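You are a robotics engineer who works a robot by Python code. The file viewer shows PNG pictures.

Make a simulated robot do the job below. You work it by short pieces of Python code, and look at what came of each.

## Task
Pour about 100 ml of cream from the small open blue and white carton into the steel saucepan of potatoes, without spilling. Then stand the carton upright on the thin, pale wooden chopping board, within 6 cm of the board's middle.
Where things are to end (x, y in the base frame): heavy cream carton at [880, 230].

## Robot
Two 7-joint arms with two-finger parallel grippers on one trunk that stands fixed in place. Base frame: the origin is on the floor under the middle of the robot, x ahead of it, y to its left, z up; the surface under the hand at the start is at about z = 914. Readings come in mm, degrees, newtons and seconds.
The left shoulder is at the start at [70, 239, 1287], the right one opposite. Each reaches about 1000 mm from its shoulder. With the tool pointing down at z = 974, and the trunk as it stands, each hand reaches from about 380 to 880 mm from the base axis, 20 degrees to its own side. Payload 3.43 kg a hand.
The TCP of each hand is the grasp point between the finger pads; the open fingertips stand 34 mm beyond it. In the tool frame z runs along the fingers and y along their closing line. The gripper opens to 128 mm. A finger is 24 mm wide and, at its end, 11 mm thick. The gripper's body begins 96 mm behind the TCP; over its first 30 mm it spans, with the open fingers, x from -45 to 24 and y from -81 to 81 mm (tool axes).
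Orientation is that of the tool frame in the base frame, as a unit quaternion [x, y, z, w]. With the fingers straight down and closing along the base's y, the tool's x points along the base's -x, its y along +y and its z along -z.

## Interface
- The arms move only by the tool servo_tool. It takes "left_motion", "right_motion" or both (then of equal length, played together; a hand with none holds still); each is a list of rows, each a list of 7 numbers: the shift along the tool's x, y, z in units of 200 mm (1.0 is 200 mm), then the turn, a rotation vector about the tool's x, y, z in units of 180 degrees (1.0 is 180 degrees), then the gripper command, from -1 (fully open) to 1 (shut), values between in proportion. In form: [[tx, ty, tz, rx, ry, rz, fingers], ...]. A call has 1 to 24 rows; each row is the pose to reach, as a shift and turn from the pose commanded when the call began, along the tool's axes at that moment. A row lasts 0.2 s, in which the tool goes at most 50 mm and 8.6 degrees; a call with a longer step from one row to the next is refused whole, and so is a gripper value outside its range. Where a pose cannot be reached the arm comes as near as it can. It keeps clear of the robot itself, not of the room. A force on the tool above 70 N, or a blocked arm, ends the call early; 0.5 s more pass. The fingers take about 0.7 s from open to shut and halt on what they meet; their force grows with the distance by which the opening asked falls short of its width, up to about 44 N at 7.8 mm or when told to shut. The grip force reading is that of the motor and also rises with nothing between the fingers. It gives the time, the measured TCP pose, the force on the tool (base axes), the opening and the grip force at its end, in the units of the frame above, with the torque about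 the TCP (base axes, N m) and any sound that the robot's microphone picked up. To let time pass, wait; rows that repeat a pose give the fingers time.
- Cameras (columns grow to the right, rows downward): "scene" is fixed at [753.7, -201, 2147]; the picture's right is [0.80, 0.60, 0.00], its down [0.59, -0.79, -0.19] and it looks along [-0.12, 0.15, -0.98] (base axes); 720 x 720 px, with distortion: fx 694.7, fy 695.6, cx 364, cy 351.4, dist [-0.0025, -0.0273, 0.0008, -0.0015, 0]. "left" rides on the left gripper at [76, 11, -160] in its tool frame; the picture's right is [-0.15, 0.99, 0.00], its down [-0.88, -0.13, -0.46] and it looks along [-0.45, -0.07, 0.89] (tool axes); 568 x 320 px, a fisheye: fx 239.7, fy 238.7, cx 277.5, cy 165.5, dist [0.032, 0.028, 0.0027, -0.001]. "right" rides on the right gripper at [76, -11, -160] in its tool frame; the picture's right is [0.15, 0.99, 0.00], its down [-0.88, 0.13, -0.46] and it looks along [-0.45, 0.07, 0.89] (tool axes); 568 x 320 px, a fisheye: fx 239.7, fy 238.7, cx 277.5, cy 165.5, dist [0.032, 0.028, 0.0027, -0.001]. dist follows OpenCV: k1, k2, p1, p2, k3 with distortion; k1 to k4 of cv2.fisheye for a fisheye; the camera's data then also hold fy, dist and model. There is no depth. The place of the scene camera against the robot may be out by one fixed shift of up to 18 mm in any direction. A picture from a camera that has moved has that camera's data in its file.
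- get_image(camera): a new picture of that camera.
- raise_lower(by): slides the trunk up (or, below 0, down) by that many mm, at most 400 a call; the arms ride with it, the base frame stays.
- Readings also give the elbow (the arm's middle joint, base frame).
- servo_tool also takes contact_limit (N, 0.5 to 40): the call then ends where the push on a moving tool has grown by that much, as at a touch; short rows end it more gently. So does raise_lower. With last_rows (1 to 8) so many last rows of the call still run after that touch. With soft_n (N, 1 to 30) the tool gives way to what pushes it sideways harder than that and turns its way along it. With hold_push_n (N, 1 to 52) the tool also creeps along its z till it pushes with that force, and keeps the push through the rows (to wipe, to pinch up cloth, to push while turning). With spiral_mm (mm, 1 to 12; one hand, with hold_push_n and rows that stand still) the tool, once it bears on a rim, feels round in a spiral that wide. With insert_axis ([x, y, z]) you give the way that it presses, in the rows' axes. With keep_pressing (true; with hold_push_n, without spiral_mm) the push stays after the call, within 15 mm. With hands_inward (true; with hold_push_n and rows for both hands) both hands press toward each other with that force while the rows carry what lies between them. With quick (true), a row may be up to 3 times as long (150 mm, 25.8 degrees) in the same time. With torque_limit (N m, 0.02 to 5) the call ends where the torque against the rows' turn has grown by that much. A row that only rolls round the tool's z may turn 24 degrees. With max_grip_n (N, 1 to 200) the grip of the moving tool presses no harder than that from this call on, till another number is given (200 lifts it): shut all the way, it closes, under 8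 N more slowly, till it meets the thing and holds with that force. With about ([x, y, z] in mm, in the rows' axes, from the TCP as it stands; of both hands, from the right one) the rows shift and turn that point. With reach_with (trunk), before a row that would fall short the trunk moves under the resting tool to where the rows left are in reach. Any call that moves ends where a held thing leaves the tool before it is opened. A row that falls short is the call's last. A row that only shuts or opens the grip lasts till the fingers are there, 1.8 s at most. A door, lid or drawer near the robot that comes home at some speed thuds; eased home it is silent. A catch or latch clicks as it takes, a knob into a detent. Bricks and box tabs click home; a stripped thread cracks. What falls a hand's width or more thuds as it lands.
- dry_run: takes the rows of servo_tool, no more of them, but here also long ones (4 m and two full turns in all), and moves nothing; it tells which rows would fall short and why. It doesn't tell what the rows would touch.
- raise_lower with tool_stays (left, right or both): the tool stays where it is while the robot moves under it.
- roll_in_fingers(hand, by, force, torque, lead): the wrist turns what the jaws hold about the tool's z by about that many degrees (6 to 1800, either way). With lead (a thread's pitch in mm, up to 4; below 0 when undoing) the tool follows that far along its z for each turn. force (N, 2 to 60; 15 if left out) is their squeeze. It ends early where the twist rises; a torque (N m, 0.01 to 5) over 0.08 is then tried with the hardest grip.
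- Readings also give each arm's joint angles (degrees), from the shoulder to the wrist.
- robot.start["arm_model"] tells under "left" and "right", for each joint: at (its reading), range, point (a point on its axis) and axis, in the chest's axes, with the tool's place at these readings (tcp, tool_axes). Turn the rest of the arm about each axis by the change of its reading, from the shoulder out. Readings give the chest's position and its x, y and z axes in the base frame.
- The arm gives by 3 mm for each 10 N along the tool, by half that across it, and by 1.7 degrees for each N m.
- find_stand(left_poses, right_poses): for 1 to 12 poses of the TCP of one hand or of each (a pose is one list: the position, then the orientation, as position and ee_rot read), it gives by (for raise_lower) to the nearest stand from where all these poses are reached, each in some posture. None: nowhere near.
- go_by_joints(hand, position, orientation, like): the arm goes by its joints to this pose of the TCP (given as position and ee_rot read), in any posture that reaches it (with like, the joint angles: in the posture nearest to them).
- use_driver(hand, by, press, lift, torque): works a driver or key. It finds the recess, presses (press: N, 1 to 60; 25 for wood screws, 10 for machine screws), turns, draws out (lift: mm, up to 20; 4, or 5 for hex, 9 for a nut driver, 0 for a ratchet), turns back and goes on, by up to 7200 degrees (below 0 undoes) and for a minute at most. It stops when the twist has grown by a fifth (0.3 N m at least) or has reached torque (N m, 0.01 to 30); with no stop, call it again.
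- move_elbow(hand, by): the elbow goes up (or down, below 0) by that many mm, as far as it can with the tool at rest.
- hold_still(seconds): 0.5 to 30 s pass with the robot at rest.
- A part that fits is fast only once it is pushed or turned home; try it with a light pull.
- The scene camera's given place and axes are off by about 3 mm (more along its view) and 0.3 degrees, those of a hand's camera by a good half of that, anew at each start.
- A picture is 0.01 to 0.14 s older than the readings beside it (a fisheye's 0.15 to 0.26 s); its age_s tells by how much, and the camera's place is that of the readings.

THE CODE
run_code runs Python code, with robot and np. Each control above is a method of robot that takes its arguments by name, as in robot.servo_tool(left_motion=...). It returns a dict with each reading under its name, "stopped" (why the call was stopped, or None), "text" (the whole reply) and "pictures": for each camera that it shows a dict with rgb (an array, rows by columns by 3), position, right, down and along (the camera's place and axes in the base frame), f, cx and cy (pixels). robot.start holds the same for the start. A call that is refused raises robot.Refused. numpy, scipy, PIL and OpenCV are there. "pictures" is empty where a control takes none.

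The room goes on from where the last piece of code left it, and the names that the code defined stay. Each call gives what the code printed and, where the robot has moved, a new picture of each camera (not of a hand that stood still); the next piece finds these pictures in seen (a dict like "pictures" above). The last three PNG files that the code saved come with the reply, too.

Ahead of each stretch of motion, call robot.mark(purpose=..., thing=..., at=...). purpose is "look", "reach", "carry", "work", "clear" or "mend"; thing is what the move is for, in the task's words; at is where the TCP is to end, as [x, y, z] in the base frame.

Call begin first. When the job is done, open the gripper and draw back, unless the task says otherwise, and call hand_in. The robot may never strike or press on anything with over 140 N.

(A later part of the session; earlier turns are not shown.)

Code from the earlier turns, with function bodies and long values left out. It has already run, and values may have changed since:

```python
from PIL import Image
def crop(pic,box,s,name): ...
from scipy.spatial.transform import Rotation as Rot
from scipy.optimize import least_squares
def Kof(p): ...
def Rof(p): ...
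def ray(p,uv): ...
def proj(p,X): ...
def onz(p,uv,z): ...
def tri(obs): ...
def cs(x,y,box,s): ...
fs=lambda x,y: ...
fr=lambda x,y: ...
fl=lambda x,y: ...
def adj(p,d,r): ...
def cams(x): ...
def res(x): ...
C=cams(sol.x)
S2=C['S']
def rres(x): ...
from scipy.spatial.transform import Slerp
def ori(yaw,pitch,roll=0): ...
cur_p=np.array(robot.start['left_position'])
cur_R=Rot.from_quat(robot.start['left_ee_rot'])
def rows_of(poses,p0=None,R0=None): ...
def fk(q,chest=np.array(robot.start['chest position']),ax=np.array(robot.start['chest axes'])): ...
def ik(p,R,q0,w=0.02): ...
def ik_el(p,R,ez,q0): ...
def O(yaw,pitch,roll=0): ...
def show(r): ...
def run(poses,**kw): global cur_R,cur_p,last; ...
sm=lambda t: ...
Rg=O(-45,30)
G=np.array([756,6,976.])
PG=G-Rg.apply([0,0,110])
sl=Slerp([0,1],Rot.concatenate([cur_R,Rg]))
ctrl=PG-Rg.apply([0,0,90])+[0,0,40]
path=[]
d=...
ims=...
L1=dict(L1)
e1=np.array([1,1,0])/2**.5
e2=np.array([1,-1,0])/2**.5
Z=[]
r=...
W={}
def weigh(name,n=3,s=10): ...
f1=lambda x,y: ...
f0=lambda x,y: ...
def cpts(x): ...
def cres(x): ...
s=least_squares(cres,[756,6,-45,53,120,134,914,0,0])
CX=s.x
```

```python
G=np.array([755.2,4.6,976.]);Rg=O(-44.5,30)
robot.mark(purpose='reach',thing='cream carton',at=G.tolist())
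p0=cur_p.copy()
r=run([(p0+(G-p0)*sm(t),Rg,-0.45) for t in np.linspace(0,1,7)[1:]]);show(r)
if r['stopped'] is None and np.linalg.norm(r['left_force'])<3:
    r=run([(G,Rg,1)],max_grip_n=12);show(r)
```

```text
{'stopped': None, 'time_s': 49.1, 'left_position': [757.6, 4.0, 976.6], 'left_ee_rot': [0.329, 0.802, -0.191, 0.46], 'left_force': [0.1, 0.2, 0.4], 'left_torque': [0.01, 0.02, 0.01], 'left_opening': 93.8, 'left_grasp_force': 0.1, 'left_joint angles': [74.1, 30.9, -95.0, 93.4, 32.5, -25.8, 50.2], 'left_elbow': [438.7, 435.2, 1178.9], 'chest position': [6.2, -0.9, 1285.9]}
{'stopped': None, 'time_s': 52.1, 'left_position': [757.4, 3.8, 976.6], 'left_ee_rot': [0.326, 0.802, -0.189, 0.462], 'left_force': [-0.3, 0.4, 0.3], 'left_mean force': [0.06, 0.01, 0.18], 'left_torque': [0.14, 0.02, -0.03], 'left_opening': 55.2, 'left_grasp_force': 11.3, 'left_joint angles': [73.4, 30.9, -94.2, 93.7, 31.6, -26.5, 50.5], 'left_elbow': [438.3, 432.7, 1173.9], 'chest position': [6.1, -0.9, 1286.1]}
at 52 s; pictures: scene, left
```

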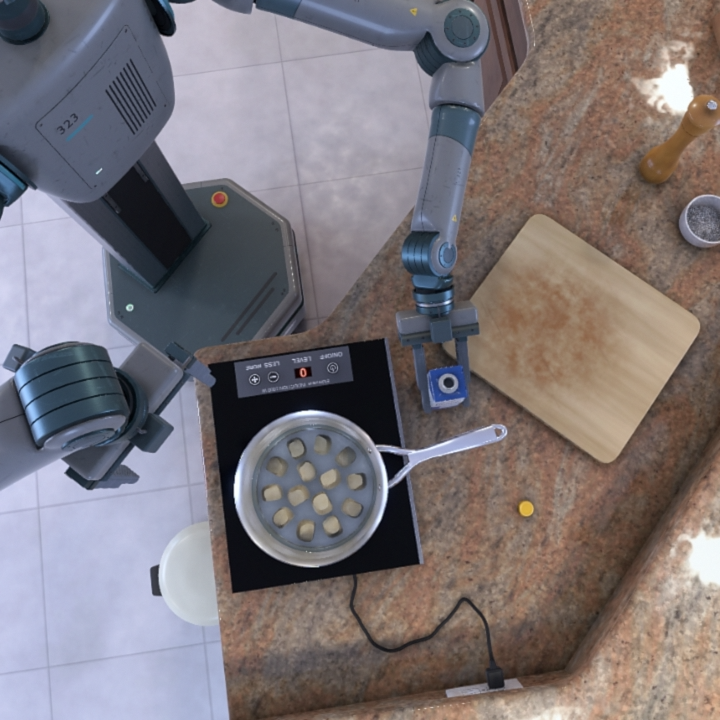

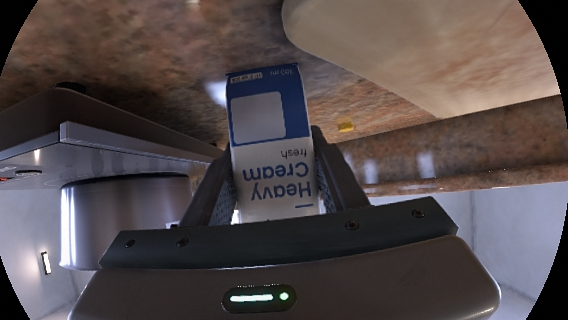

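```python
L2=seen['left'];S3=seen['scene']
crop(L2,(200,50,360,230),5,'c1.png');crop(S3,(400,340,500,440),9,'c2.png')
p=cpts(CX)
print((proj(L2,[p(-1,-1,0),p(-1,1,0),p(-1,-1,60),p(-1,1,60),p(-1,-1,100),p(-1,1,100)])+.5-[200,50])*5)
```

```text
[[121.4  129.07]
 [497.06  68.83]
 [160.28 553.4 ]
 [565.27 499.01]
 [198.85 858.79]
 [605.72 812.36]]
at 52 s; pictures: c1.png, c2.png
```

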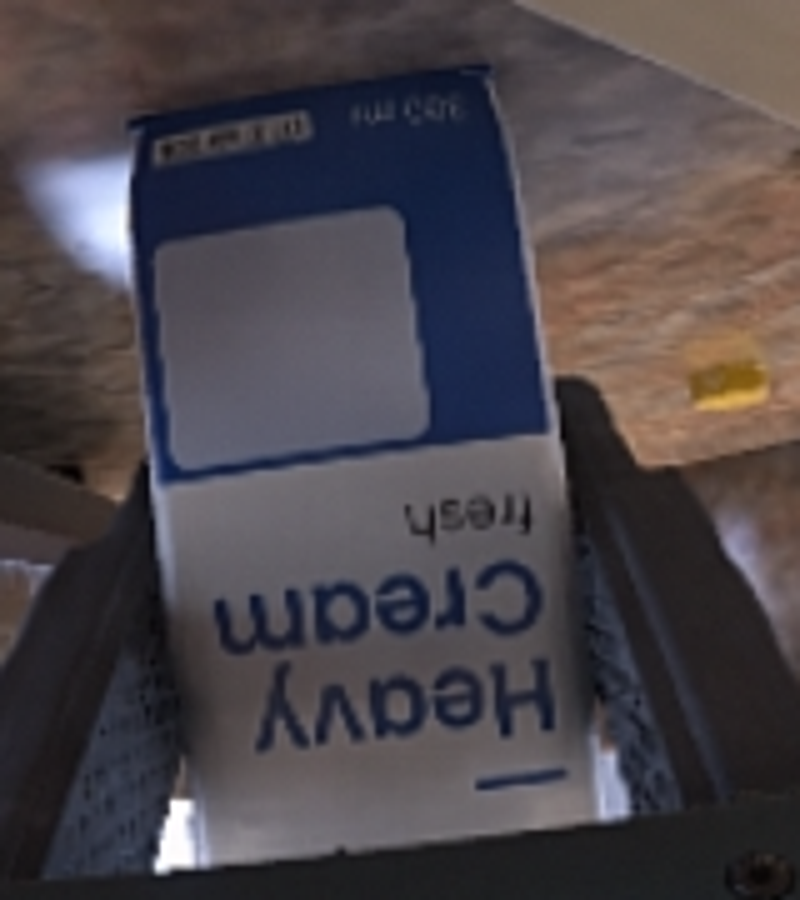

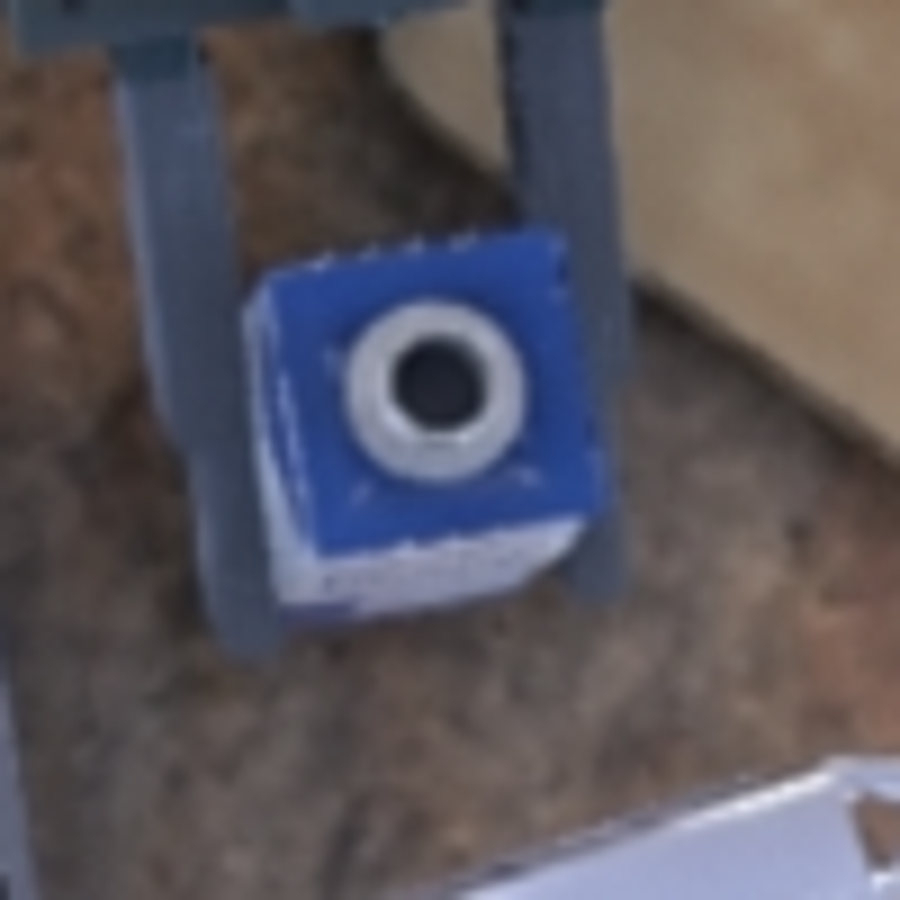

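```python
Gm=np.array(last['left_position']);Rgm=Rot.from_quat(last['left_ee_rot'])
PP=np.array([730,-238,1168.])
from scipy.interpolate import BPoly
def bez(pts,s): return BPoly(np.array(pts,float)[:,None,:],[0,1])(s)
cp=[G,G+[0,0,130],G+[0,0,235],[750,-45,1185],PP+[5,60,5],PP]
path=[(bez(cp,sm(t)),Rg,1) for t in np.linspace(0,1,23)[1:]]
print(np.array([p for p,_,_ in path]).round())
robot.mark(purpose='carry',thing='cream carton',at=PP.tolist())
r=run(path);show(r)
if r['stopped'] is None: w0=weigh('full',2,20)
```

```text
[[ 755.    5.  980.]
 [ 755.    5.  991.]
 [ 755.    5. 1008.]
 [ 755.    4. 1030.]
 [ 755.    4. 1055.]
 [ 755.    2. 1081.]
 [ 755.   -2. 1106.]
 [ 754.   -8. 1129.]
 [ 753.  -17. 1148.]
 [ 751.  -30. 1162.]
 [ 750.  -47. 1172.]
 [ 747.  -68. 1177.]
 [ 745.  -91. 1179.]
 [ 742. -117. 1179.]
 [ 739. -143. 1177.]
 [ 737. -167. 1175.]
 [ 735. -189. 1172.]
 [ 733. -207. 1171.]
 [ 732. -221. 1169.]
 [ 731. -231. 1169.]
 [ 730. -236. 1168.]
 [ 730. -238. 1168.]]
{'stopped': None, 'time_s': 57.4, 'left_position': [728.2, -237.7, 1167.6], 'left_ee_rot': [0.329, 0.802, -0.191, 0.461], 'left_force': [0.5, 0.5, -3.6], 'left_torque': [-0.01, 0.01, 0.03], 'left_opening': 55.2, 'left_grasp_force': 11.1, 'left_joint angles': [93.4, 3.8, -93.8, 86.0, 44.6, -44.2, 60.3], 'left_elbow': [497.8, 238.5, 1308.3], 'chest position': [5.8, -2.4, 1284.6]}
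full [[-0.05, -0.01, -2.65], [-0.03, 0.03, -2.65]] [-0.04, 0.01, -2.65]
at 97 s; pictures: scene, left
```

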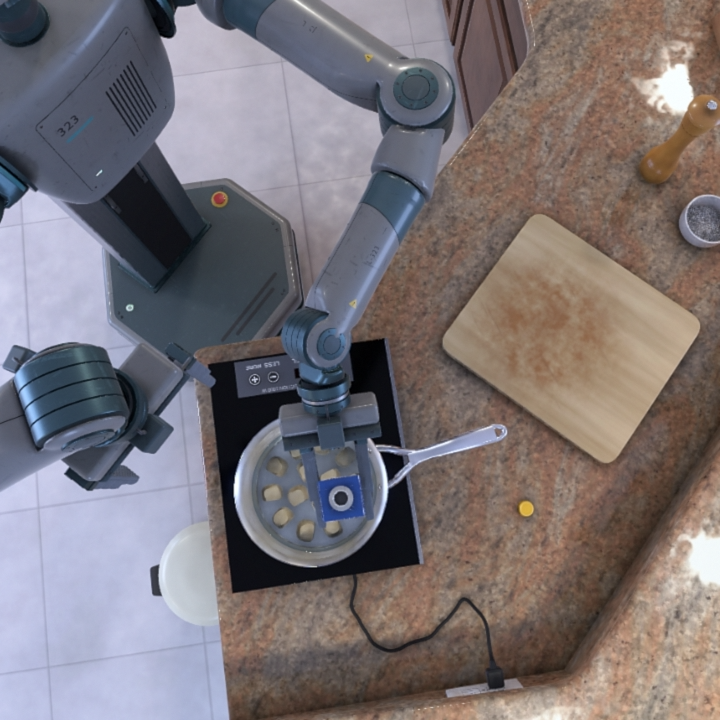

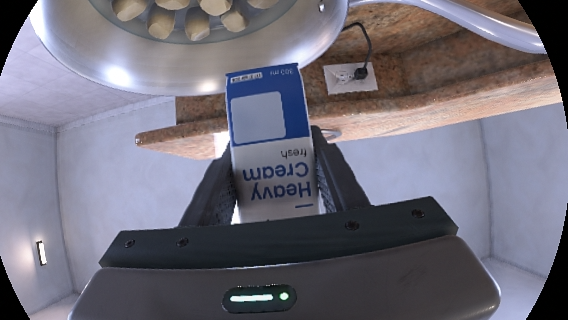

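```python
Rc=Rot.from_euler('z',-44.5,degrees=True);base=np.array([755.3,4.4,914.5])
T_R=Rgm.inv()*Rc;T_p=Rgm.inv().apply(base-Gm)
gx=np.arange(-26,26.1,1.0);gz=np.arange(1.5,119,1.0)
V=np.stack(np.meshgrid(gx,gx,gz,indexing='ij'),-1).reshape(-1,3)
lipc=np.array([[8.5*np.cos(a),8.5*np.sin(a),132] for a in np.linspace(0,2*np.pi,60)])
corn=np.array([[i*27,j*27,z] for i in(-1,1) for j in(-1,1) for z in(0,120)])
hand=np.array([[x,y,34] for x in(-12,12) for y in(-39,39)]+[[x,y,-10] for x in(-12,12) for y in(-48,48)]+[[x,y,-96] for x in(-45,24) for y in(-81,81)])
print(len(V)/1000)
for ph in list(range(30,60,10))+list(range(60,116,4)):
    R=O(-44.5,30,ph);Rw=R*T_R;up=Rw.inv().apply([0,0,1]);hl=lipc@up
    vol=((V@up)<hl.min()).sum()/1000
    lip=R.apply(T_R.apply(lipc[hl.argmin()])+T_p)
    cw=R.apply(T_R.apply(corn)+T_p);hw=R.apply(hand)
    print(ph,'tilt',round(np.degrees(np.arccos(up[2])),1),'vol',round(vol),'lip',lip.round(),'low carton',cw[cw[:,2].argmin()].round(),'low hand',hw[hw[:,2].argmin()].round())
Image.fromarray(robot.get_image(camera='right')['pictures']['right']['rgb']).resize((1136,640),Image.BICUBIC).save('c1.png')
```

```text
331.462
30 tilt 26.0 vol 331 lip [-32. -23.  59.] low carton [ 12. -17. -69.] low hand [ -9. -30. -43.]
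40 tilt 34.6 vol 327 lip [-40. -25.  52.] low carton [ 18. -11. -69.] low hand [ -7. -24. -47.]
50 tilt 43.0 vol 321 lip [-47. -27.  45.] low carton [ 25.  -6. -68.] low hand [ -4. -19. -50.]
60 tilt 51.4 vol 312 lip [-54. -28.  37.] low carton [ 32.  -1. -65.] low hand [  0. -13. -51.]
64 tilt 54.7 vol 307 lip [-56. -27.  33.] low carton [ 35.   1. -64.] low hand [  2. -11. -52.]
68 tilt 58.0 vol 301 lip [-58. -27.  30.] low carton [ 37.   2. -62.] low hand [  4.  -9. -52.]
72 tilt 61.3 vol 295 lip [-60. -27.  26.] low carton [ 40.   4. -60.] low hand [  6.  -7. -52.]
76 tilt 64.5 vol 286 lip [-62. -25.  22.] low carton [ 43.   5. -59.] low hand [  8.  -5. -52.]
80 tilt 67.7 vol 276 lip [-64. -24.  18.] low carton [ 45.   6. -56.] low hand [ 10.  -3. -52.]
84 tilt 70.9 vol 262 lip [-65. -23.  15.] low carton [ 48.   6. -54.] low hand [ 12.  -1. -52.]
88 tilt 74.0 vol 243 lip [-66. -22.  11.] low carton [ 50.   7. -52.] low hand [ 14.   1. -51.]
92 tilt 77.1 vol 220 lip [-67. -20.   7.] low carton [ 53.   7. -49.] low hand [ -0. -14. -51.]
96 tilt 80.2 vol 194 lip [-68. -18.   4.] low carton [ 55.   8. -47.] low hand [  1. -12. -52.]
100 tilt 83.2 vol 167 lip [-69. -15.  -0.] low carton [ 57.   8. -44.] low hand [  3. -10. -52.]
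104 tilt 86.1 vol 139 lip [-69. -14.  -4.] low carton [ 59.   7. -41.] low hand [  5.  -8. -52.]
108 tilt 89.0 vol 111 lip [-69. -11.  -7.] low carton [ 61.   7. -38.] low hand [  7.  -6. -52.]
112 tilt 91.8 vol 85 lip [-69.  -8. -10.] low carton [-55. -12. -39.] low hand [  9.  -4. -52.]
at 97 s; pictures: c1.png
```

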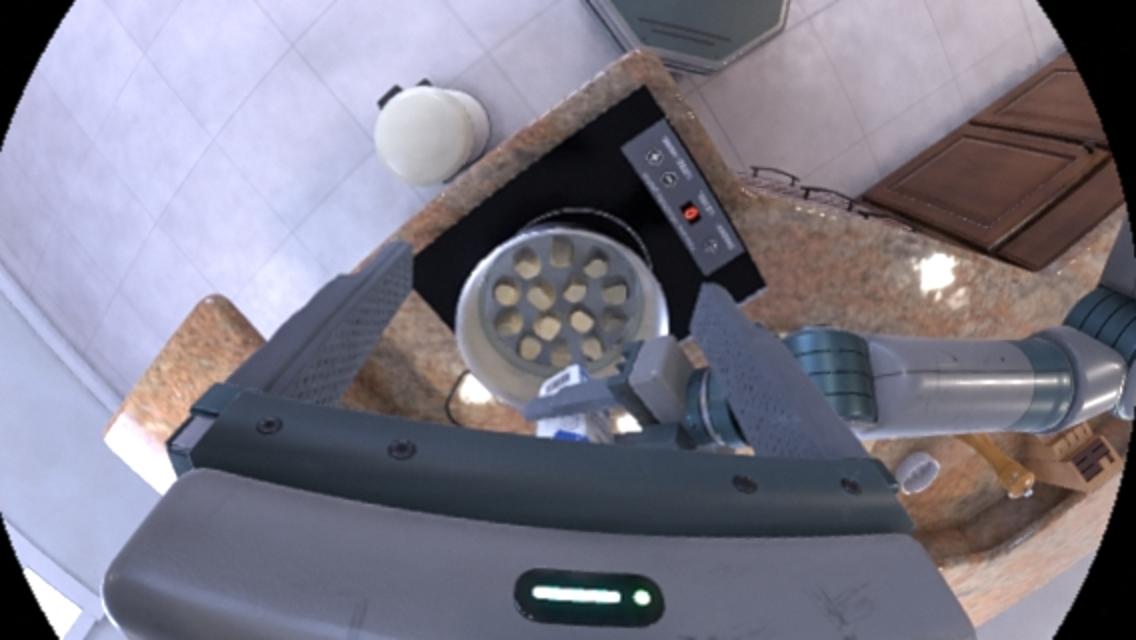

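```python
def pp(ph): return (np.array([732,-236,np.interp(ph,[0,30,70,85,100,120],[1168,1161,1148,1141,1137,1137])]),O(-44.5,30,ph),1)
PH=0
def tilt(to,n,ease=True):
    global PH
    r=run([pp(PH+(to-PH)*(sm(t) if ease else t)) for t in np.linspace(0,1,n+1)[1:]]);PH=to;return r
def look():
    a=robot.get_image(camera='scene')['pictures']['scene'];b=robot.get_image(camera='right')['pictures']['right']
    im=Image.new('RGB',(1440,720));im.paste(Image.fromarray(a['rgb']).crop((225,395,405,575)).resize((720,720),Image.BICUBIC),(0,0));im.paste(Image.fromarray(b['rgb']).crop((222,105,342,225)).resize((720,720),Image.BICUBIC),(720,0));im.save('c1.png')
robot.mark(purpose='work',thing='pour cream from the carton into the saucepan',at=pp(102)[0].tolist())
r=tilt(72,18);show(r);look()
```

```text
{'stopped': None, 'time_s': 101.6, 'left_position': [730.7, -236.2, 1146.9], 'left_ee_rot': [0.737, 0.455, 0.121, 0.484], 'left_force': [-1.2, 0.0, -2.8], 'left_torque': [0.02, -0.01, -0.03], 'left_opening': 55.2, 'left_grasp_force': 11.7, 'left_joint angles': [107.4, -0.7, -117.6, 85.9, 38.1, -29.8, 16.5], 'left_elbow': [481.5, 204.7, 1398.8], 'chest position': [6.1, -3.3, 1287.4]}
at 102 s; pictures: scene, left, c1.png
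```

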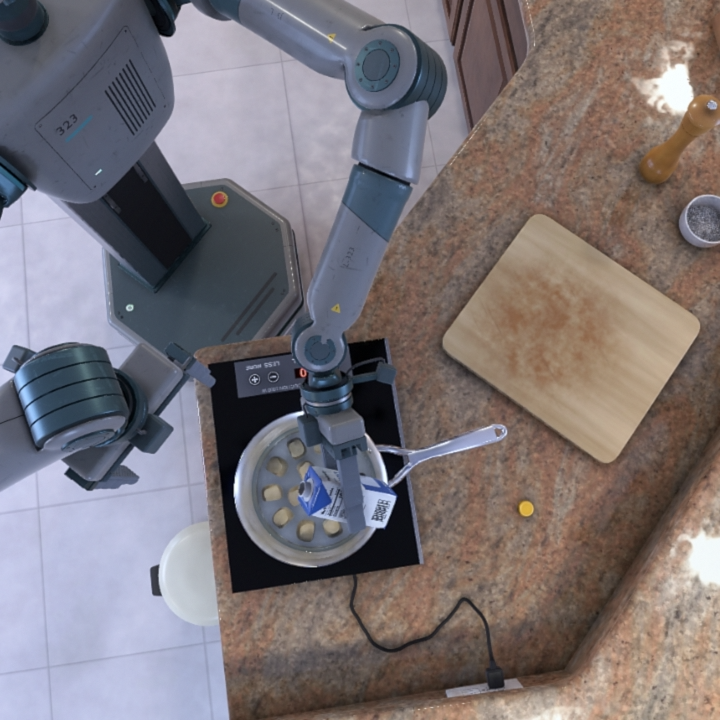

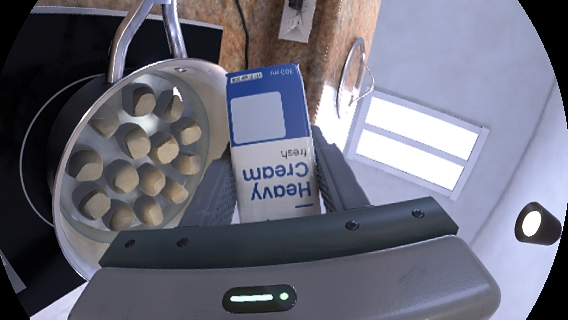

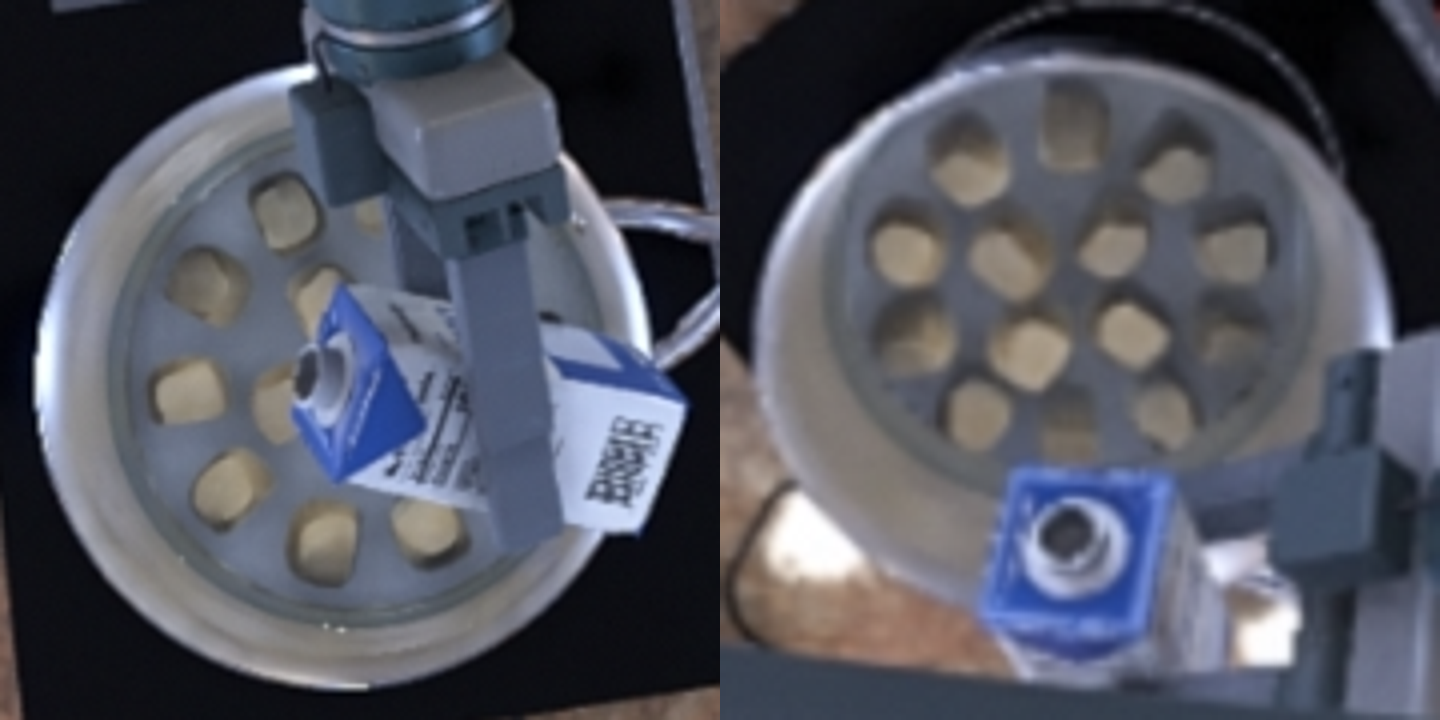

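```python
weigh('t72',1,15)
def frame():
    a=robot.get_image(camera='scene');b=robot.get_image(camera='right')['pictures']['right']
    t=a.get('time_s');a=a['pictures']['scene']
    im=Image.new('RGB',(400,800));im.paste(Image.fromarray(a['rgb']).crop((225,395,405,575)).resize((400,400),Image.BICUBIC),(0,0));im.paste(Image.fromarray(b['rgb']).crop((222,105,342,225)).resize((400,400),Image.BICUBIC),(0,400));return im
def strip(fr):
    im=Image.new('RGB',(400*len(fr),800))
    for i,f in enumerate(fr): im.paste(f,(400*i,0))
    im.save('c1.png')
def watch(ts,floor=1.45):
    frs=[frame()]
    for s in ts:
        r=robot.hold_still(seconds=s);w=-r['left_mean force'][2];print(r['time_s'],s,w);frs.append(frame())
        if w<1.67-0.25/np.sqrt(s):
            print('enough: tilting back');tilt(70,5);break
    strip(frs)
r=tilt(93,16);show(r)
watch([2,3,5])
```

```text
t72 [[0.0, -0.01, -2.63]] [0.0, -0.01, -2.63]
{'stopped': None, 'time_s': 120.6, 'left_position': [730.9, -236.6, 1139.3], 'left_ee_rot': [0.807, 0.313, 0.204, 0.457], 'left_force': [0.1, -0.7, -2.0], 'left_torque': [0.02, 0.0, -0.03], 'left_opening': 55.2, 'left_grasp_force': 11.3, 'left_joint angles': [111.1, -3.3, -124.5, 86.0, 32.2, -25.9, 8.2], 'left_elbow': [471.7, 188.0, 1423.6], 'chest position': [6.0, -3.4, 1287.2]}
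123.9 2 2.48
128.2 3 2.43
134.6 5 2.36
at 136 s; pictures: scene, left, c1.png
```

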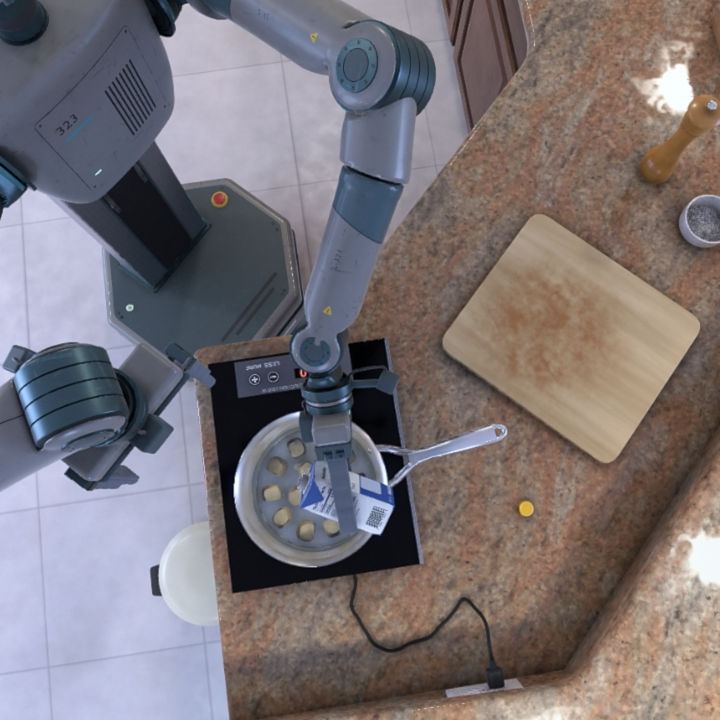

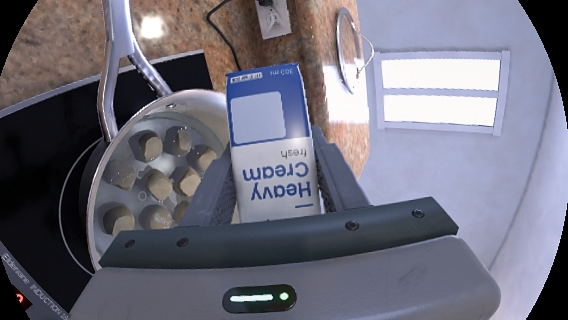

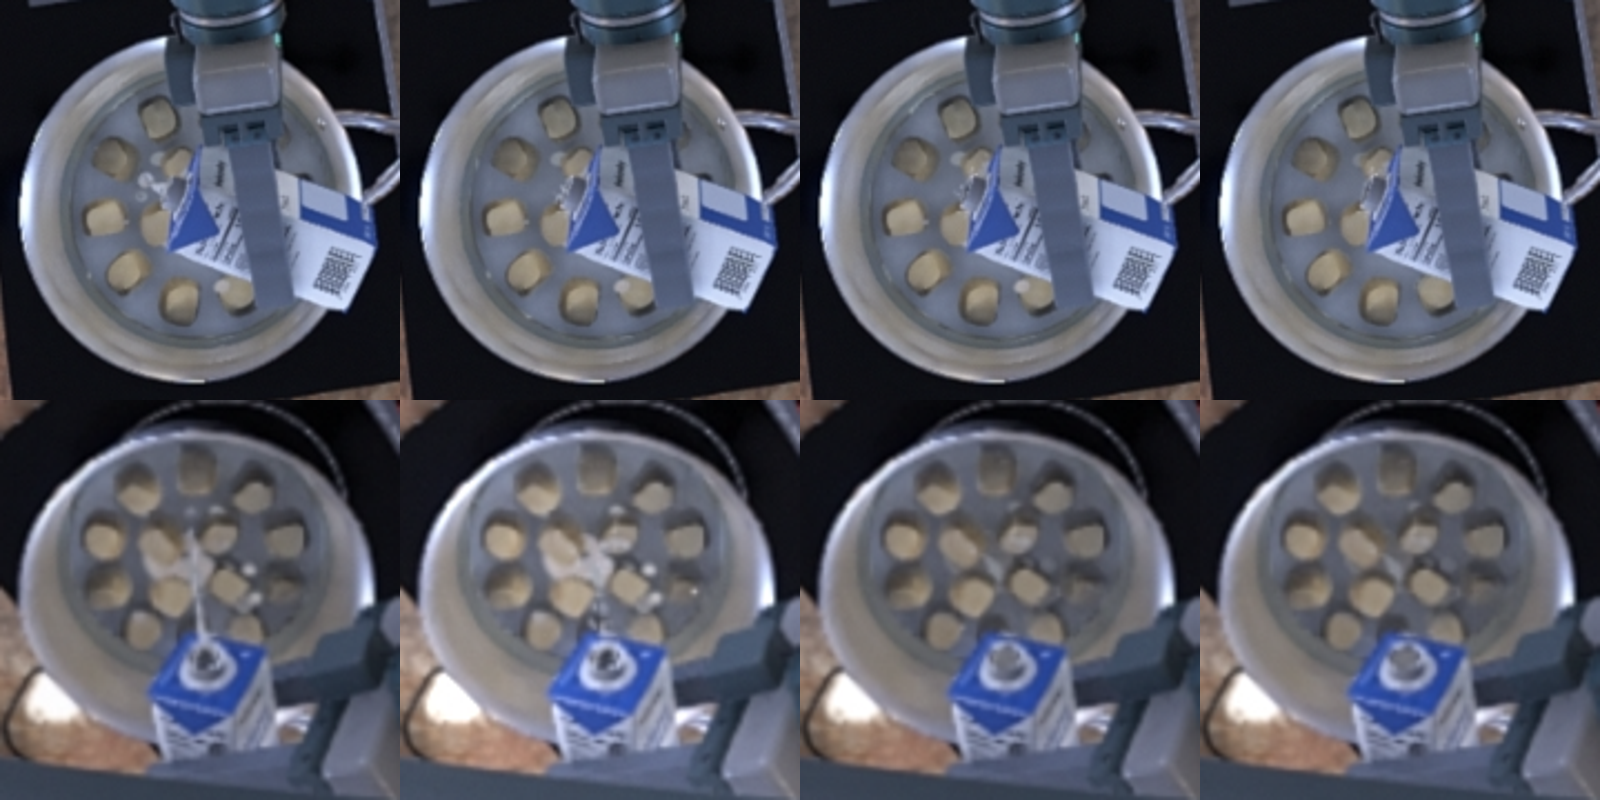

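```python
r=tilt(103,14);show(r)
watch([1.5,2,4])
if PH>100: weigh('t103',1,15)
```

```text
{'stopped': None, 'time_s': 143.1, 'left_position': [731.4, -236.8, 1138.3], 'left_ee_rot': [0.833, 0.242, 0.245, 0.434], 'left_force': [-0.5, -0.3, -2.7], 'left_torque': [0.01, 0.0, 0.03], 'left_opening': 55.2, 'left_grasp_force': 11.9, 'left_joint angles': [113.0, -5.0, -127.7, 85.7, 29.9, -24.5, 3.6], 'left_elbow': [471.3, 175.8, 1434.0], 'chest position': [5.9, -3.6, 1287.2]}
145.9 1.5 1.66
149.2 2 1.9
154.5 4 1.74
t103 [[-0.02, 0.02, -1.83]] [-0.02, 0.02, -1.83]
at 172 s; pictures: scene, left, c1.png
```

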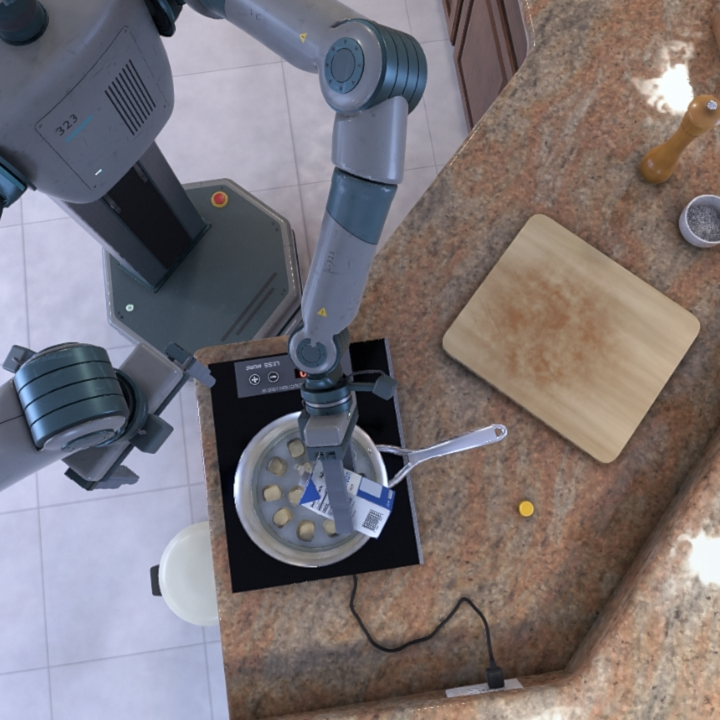

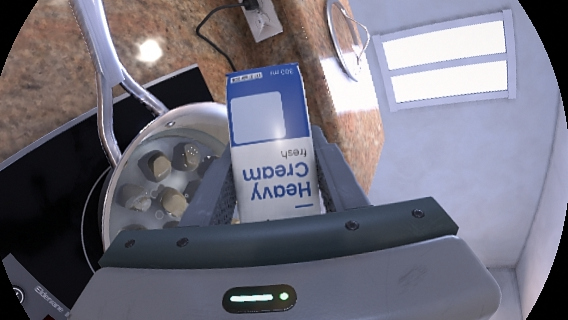

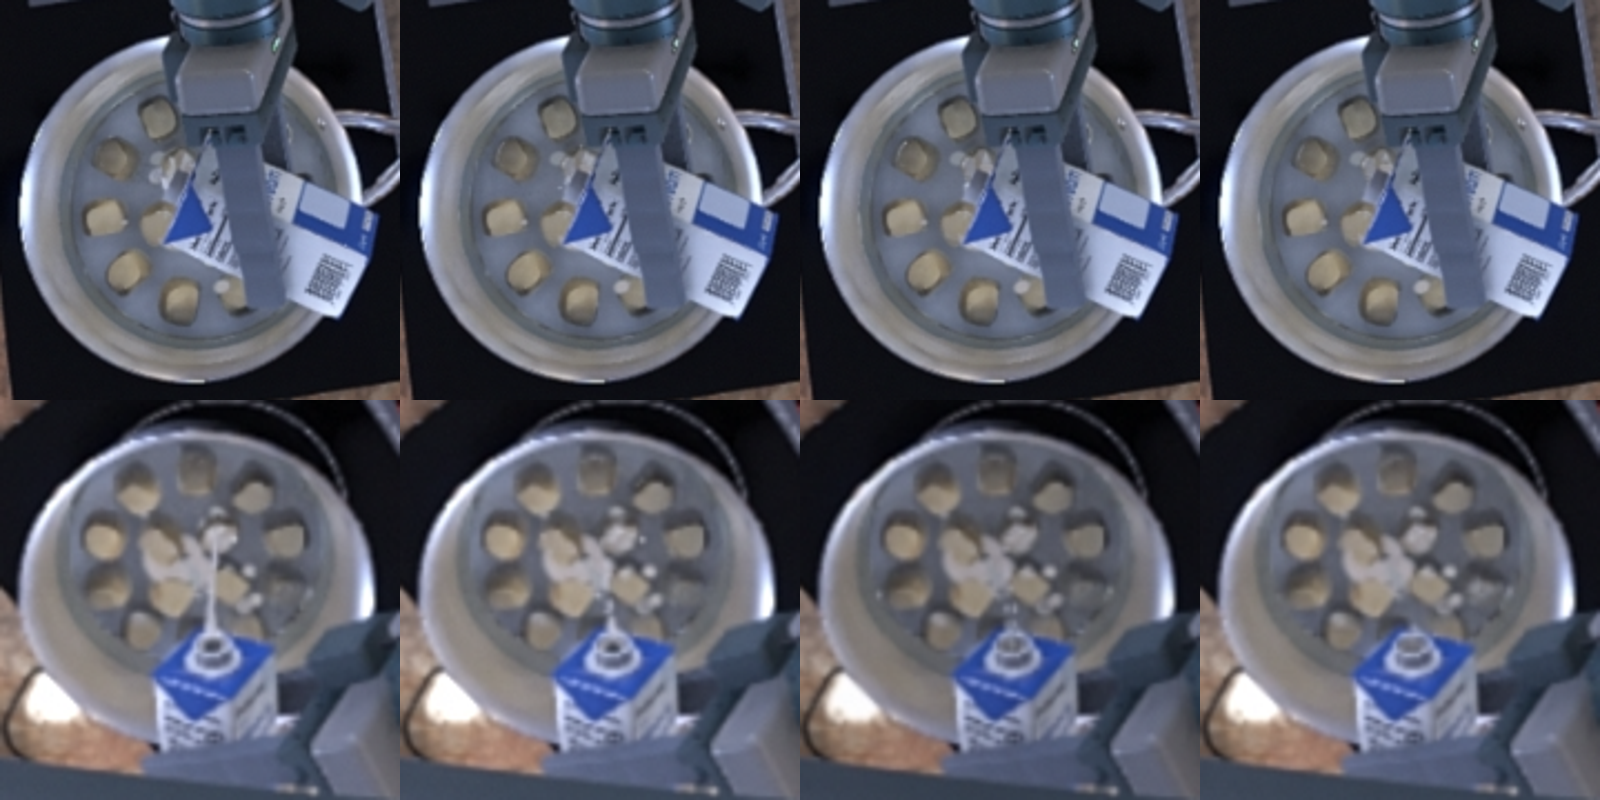

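```python
w=-weigh('t103b',1,15)[2];w=(w*15+1.83*15+1.74*4)/34
need=100-(2.645-w)/9.81*1000;print(w,need)
r=tilt(103+float(np.clip(need/6.3,0.5,3.5)),4);show(r)
watch([2,4])
if PH>100: weigh('t105',1,25)
```

```text
t103b [[0.07, -0.07, -1.73]] [0.07, -0.07, -1.73]
1.775294117647059 11.344966121004987
{'stopped': None, 'time_s': 192.0, 'left_position': [731.7, -236.7, 1139.4], 'left_ee_rot': [0.836, 0.229, 0.251, 0.431], 'left_force': [-0.3, 0.5, -1.8], 'left_torque': [0.02, 0.01, -0.01], 'left_opening': 55.2, 'left_grasp_force': 10.9, 'left_joint angles': [113.3, -5.1, -128.1, 85.8, 29.3, -24.2, 2.9], 'left_elbow': [467.2, 177.6, 1433.6], 'chest position': [5.9, -3.5, 1287.2]}
195.2 2 1.83
200.6 4 1.6
t105 [[-0.02, -0.02, -1.6]] [-0.02, -0.02, -1.6]
at 228 s; pictures: scene, c1.png
```

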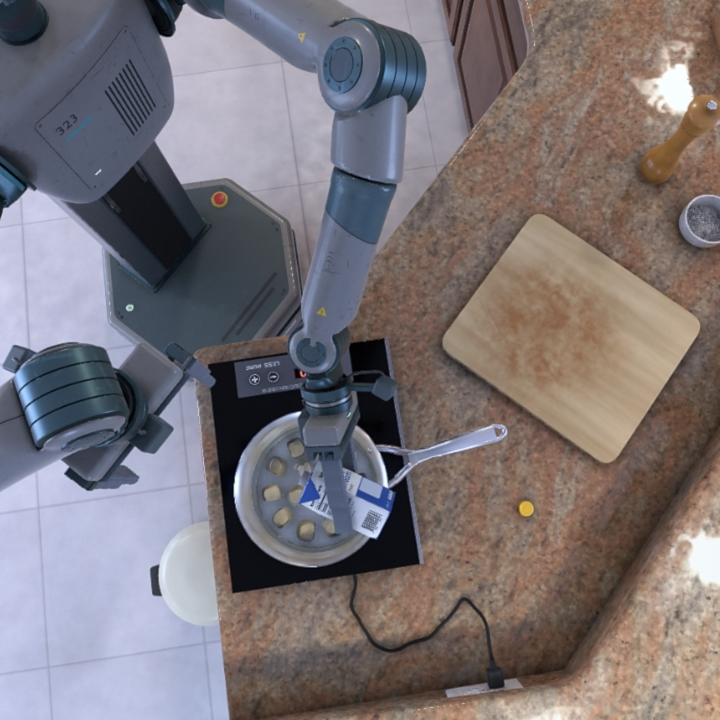

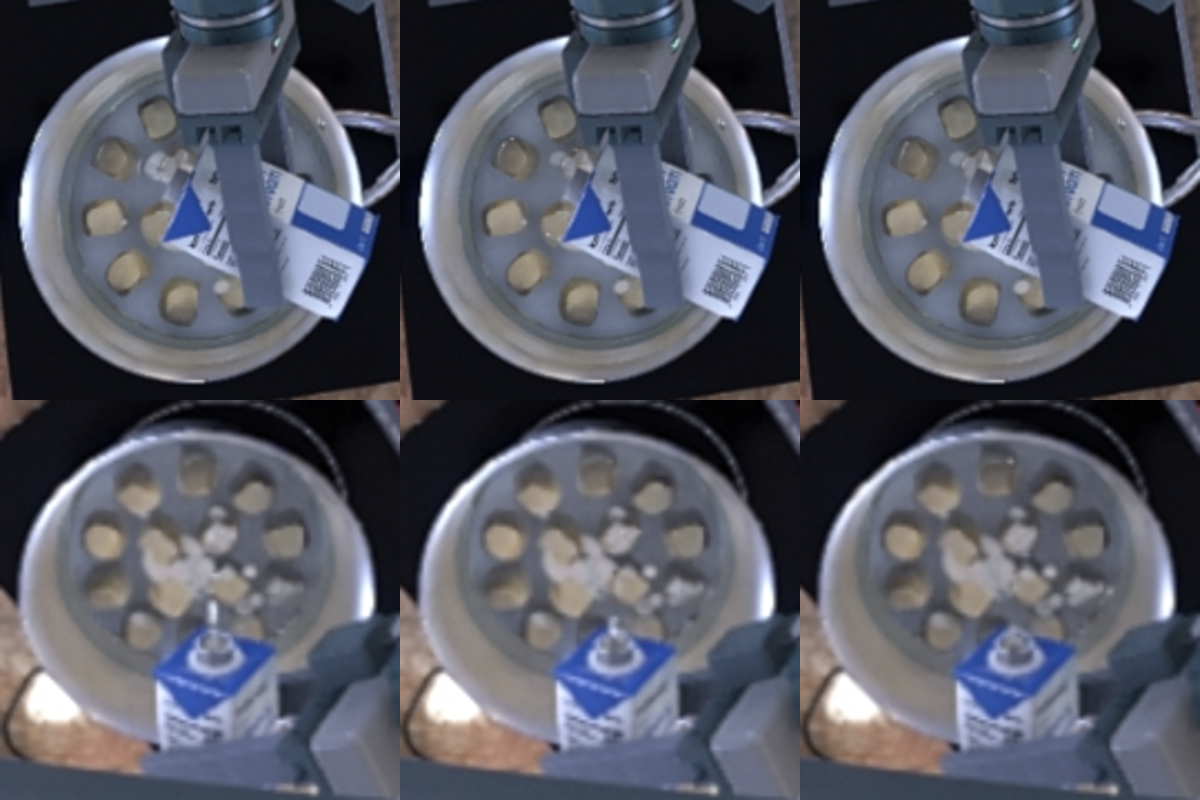

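```python
print('board corner',tri([(S2,(443,342)),(L1,(279,36))]),tri([(S2,(607,462)),(L1,(412,103))]))
B=np.array([881,230,0.]);Rb=O(-25,30,-0.8)
off=Rb.apply(T_p);print(off)
PB=np.array([881-off[0],230-off[1],1010.])
up=[pp(PH*(1-sm(t))) for t in np.linspace(0,1,21)[1:]]
p0=up[-1][0];cp=[p0,p0+[0,80,20],[745,-30,1200],[860,200,1170],PB+[0,0,80],PB]
sl=Slerp([0,1],Rot.concatenate([up[-1][1],Rb]))
carry=[(bez(cp,sm(t)),sl(sm(t)),1) for t in np.linspace(0,1,25)[1:]]
print(np.array([p for p,_,_ in carry]).round().tolist(),max(np.linalg.norm(a[0]-b[0]) for a,b in zip(carry,carry[1:])))
d=robot.dry_run(left_motion=rows_of(up[3::4]+carry[1::2]+[(PB-[0,0,35],Rb,1)]));print(d['text'])
r=run(up);PH=0;show(r)
if r['stopped'] is None and 'every row' in d['text']:
    robot.mark(purpose='carry',thing='cream carton onto the chopping board',at=[float(PB[0]),float(PB[1]),986.])
    r=run(carry);show(r)
    weigh('after',1,20)
```

```text
board corner (array([703.83,  79.59, 924.32]), [np.float64(1.566682535216795), np.float64(1.5666825352166451)]) (array([1055.5 ,   77.16,  930.69]), [np.float64(1.5990602621387011), np.float64(1.599060262138572)])
[ -2.38  -0.75 -62.09]
[[732.0, -234.0, 1169.0], [732.0, -228.0, 1170.0], [732.0, -218.0, 1172.0], [733.0, -204.0, 1175.0], [735.0, -185.0, 1178.0], [738.0, -161.0, 1180.0], [743.0, -132.0, 1182.0], [751.0, -98.0, 1183.0], [761.0, -60.0, 1182.0], [774.0, -19.0, 1179.0], [788.0, 23.0, 1173.0], [804.0, 65.0, 1165.0], [821.0, 104.0, 1153.0], [836.0, 139.0, 1139.0], [850.0, 168.0, 1124.0], [861.0, 190.0, 1106.0], [870.0, 207.0, 1088.0], [876.0, 218.0, 1071.0], [880.0, 225.0, 1054.0], [882.0, 228.0, 1039.0], [883.0, 230.0, 1027.0], [883.0, 231.0, 1018.0], [883.0, 231.0, 1012.0], [883.0, 231.0, 1010.0]] 45.54333274602115
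every row is in reach
{'stopped': None, 'time_s': 236.3, 'left_position': [731.3, -235.7, 1169.4], 'left_ee_rot': [0.329, 0.802, -0.189, 0.461], 'left_force': [-0.5, -0.2, -2.0], 'left_torque': [0.01, 0.02, -0.03], 'left_opening': 55.1, 'left_grasp_force': 10.9, 'left_joint angles': [92.6, 4.1, -93.2, 85.9, 44.5, -44.5, 59.4], 'left_elbow': [500.0, 240.7, 1305.7], 'chest position': [5.9, -3.2, 1287.4]}
{'stopped': None, 'time_s': 242.5, 'left_position': [882.0, 230.9, 1012.0], 'left_ee_rot': [0.183, 0.848, -0.112, 0.485], 'left_force': [0.0, -1.1, -1.2], 'left_torque': [0.01, -0.02, -0.02], 'left_opening': 55.1, 'left_grasp_force': 10.7, 'left_joint angles': [80.8, 39.8, -97.7, 75.9, 52.5, -18.6, 39.1], 'left_elbow': [413.3, 492.1, 1222.2], 'chest position': [5.0, 0.1, 1282.8]}
after [[-0.01, -0.02, -1.59]] [-0.01, -0.02, -1.59]
at 263 s; pictures: scene, left
```

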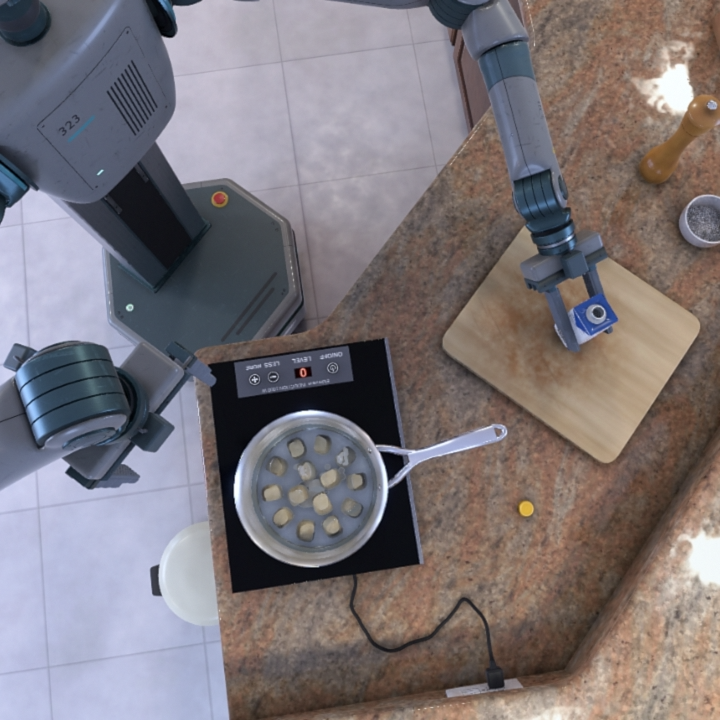

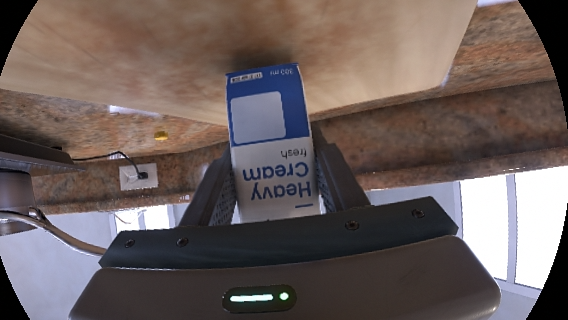

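```python
zs=[1006,1002,998.5,996,994,992,990,988,986,984,982,980,978]
r=run([(np.r_[PB[:2],z],Rb,1) for z in zs],contact_limit=2.5);show(r);print(r['text'][:300])
print(robot.hold_still(seconds=0.6)['left_mean force'])
```

```text
{'stopped': "stopped in row 8 (left hand): the force on the tool changed by as much as was asked; the commanded pose now lies on the row's line, as far along as the tool got", 'time_s': 269.2, 'left_position': [883.0, 231.6, 994.2], 'left_ee_rot': [0.184, 0.848, -0.113, 0.483], 'left_force': [-0.4, -0.4, -1.8], 'left_torque': [0.01, -0.01, 0.02], 'left_opening': 55.1, 'left_grasp_force': 10.8, 'left_joint angles': [77.5, 39.1, -95.0, 74.4, 51.7, -18.3, 37.3], 'left_elbow': [413.5, 482.2, 1208.3], 'chest position': [6.4, 0.1, 1286.2]}
time_s: 269.2
left_position: [883.0, 231.6, 994.2]
left_ee_rot: [0.184, 0.848, -0.113, 0.483]
left_force: [-0.4, -0.4, -1.8]
left_torque: [0.01, -0.01, 0.02]
left_opening: 55.1
left_grasp_force: 10.8
left_joint angles: [77.5, 39.1, -95.0, 74.4, 51.7, -18.3, 37.3]
left_elbow: [413.5, 482.2, 1208.3]
r
[-0.08, -0.04, -1.7]
at 270 s; pictures: scene, left
```

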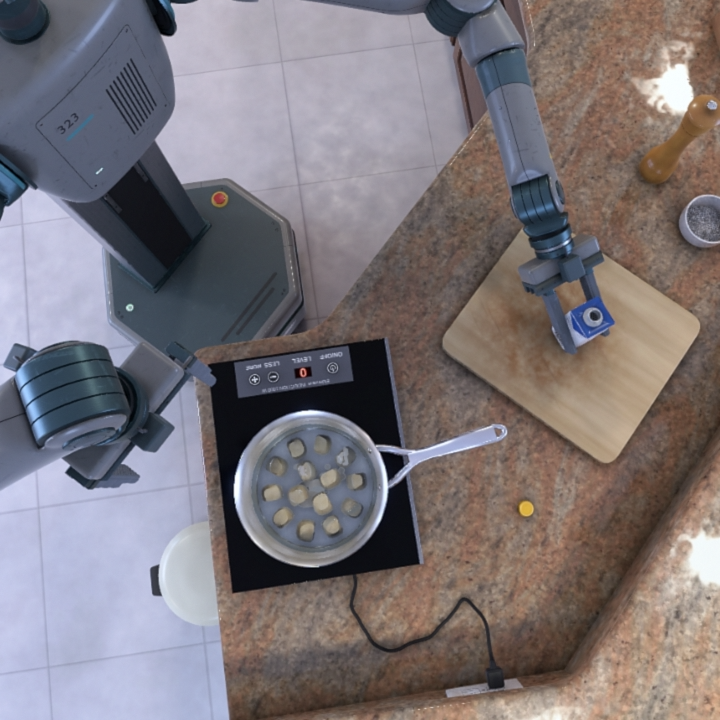

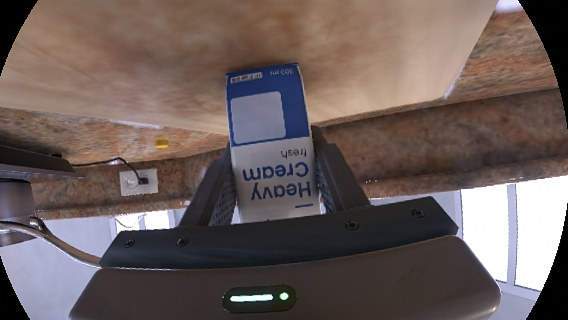

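```python
for i in range(8):
    p=cur_p-[0,0,1.2]
    r=run([(p,cur_R,1)])
    f=robot.hold_still(seconds=0.6)['left_mean force'];print(r['stopped'],r['left_position'],r['left_force'],f,r['left_torque'])
    if f[2]>-0.6 or r['stopped']: break
```

```text
None [883.8, 230.7, 994.9] [1.6, 1.7, 0.8] [1.15, 0.16, 2.86] [0.1, -0.08, -0.04]
at 276 s; pictures: scene
```

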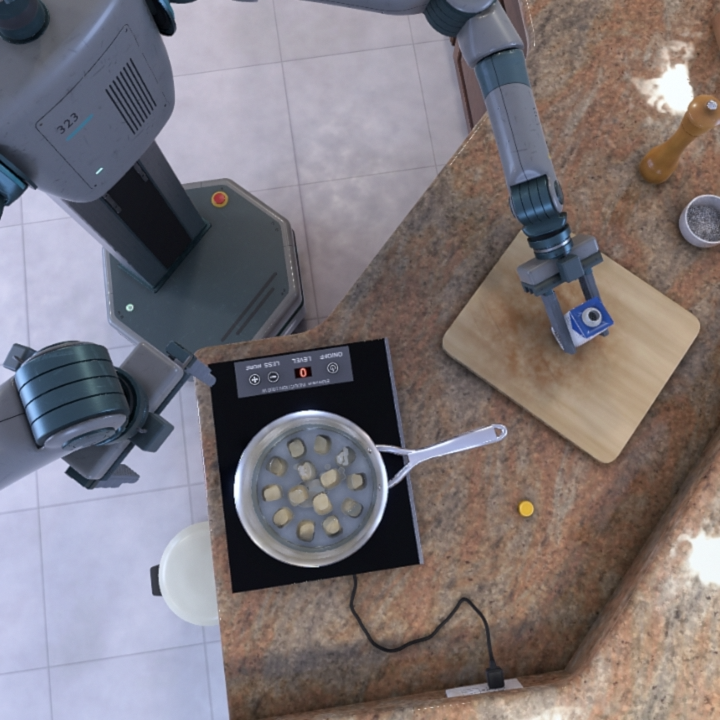

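```python
p0=cur_p.copy();R0=cur_R
end=p0-R0.apply([0,0,170])+[0,0,50]
robot.mark(purpose='clear',thing='cream carton',at=end.tolist())
r=run([(p0,R0,0.0),(p0,R0,-0.3),(p0,R0,-0.7)]);show(r)
if r['left_opening']>85:
    cp=[p0,p0-R0.apply([0,0,120]),end]
    r=run([(bez(cp,sm(t)),R0,-1) for t in np.linspace(0,1,10)[1:]]);show(r)
Sf=robot.get_image(camera='scene')['pictures']['scene']
crop(Sf,(200,320,560,600),3,'c1.png');crop(Sf,(540,270,640,370),8,'c2.png')
```

```text
{'stopped': None, 'time_s': 279.0, 'left_position': [884.3, 230.4, 994.6], 'left_ee_rot': [0.185, 0.848, -0.111, 0.484], 'left_force': [0.7, -0.2, 0.0], 'left_mean force': [-0.3, -0.23, 0.15], 'left_torque': [0.0, -0.01, 0.0], 'left_opening': 109.1, 'left_grasp_force': 0.1, 'left_joint angles': [77.3, 39.1, -94.7, 74.5, 51.2, -18.5, 37.4], 'left_elbow': [414.3, 485.0, 1208.6], 'chest position': [5.9, -1.6, 1285.8]}
{'stopped': None, 'time_s': 282.2, 'left_position': [751.5, 293.0, 1128.1], 'left_ee_rot': [0.18, 0.846, -0.112, 0.488], 'left_force': [-0.1, 0.3, -0.2], 'left_torque': [0.01, 0.0, 0.03], 'left_opening': 127.9, 'left_grasp_force': 0.0, 'left_joint angles': [85.0, 61.2, -89.2, 107.4, 52.0, -33.8, 41.6], 'left_elbow': [304.8, 598.5, 1265.1], 'chest position': [5.9, 0.6, 1285.8]}
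at 283 s; pictures: scene, left, c1.png, c2.png
```

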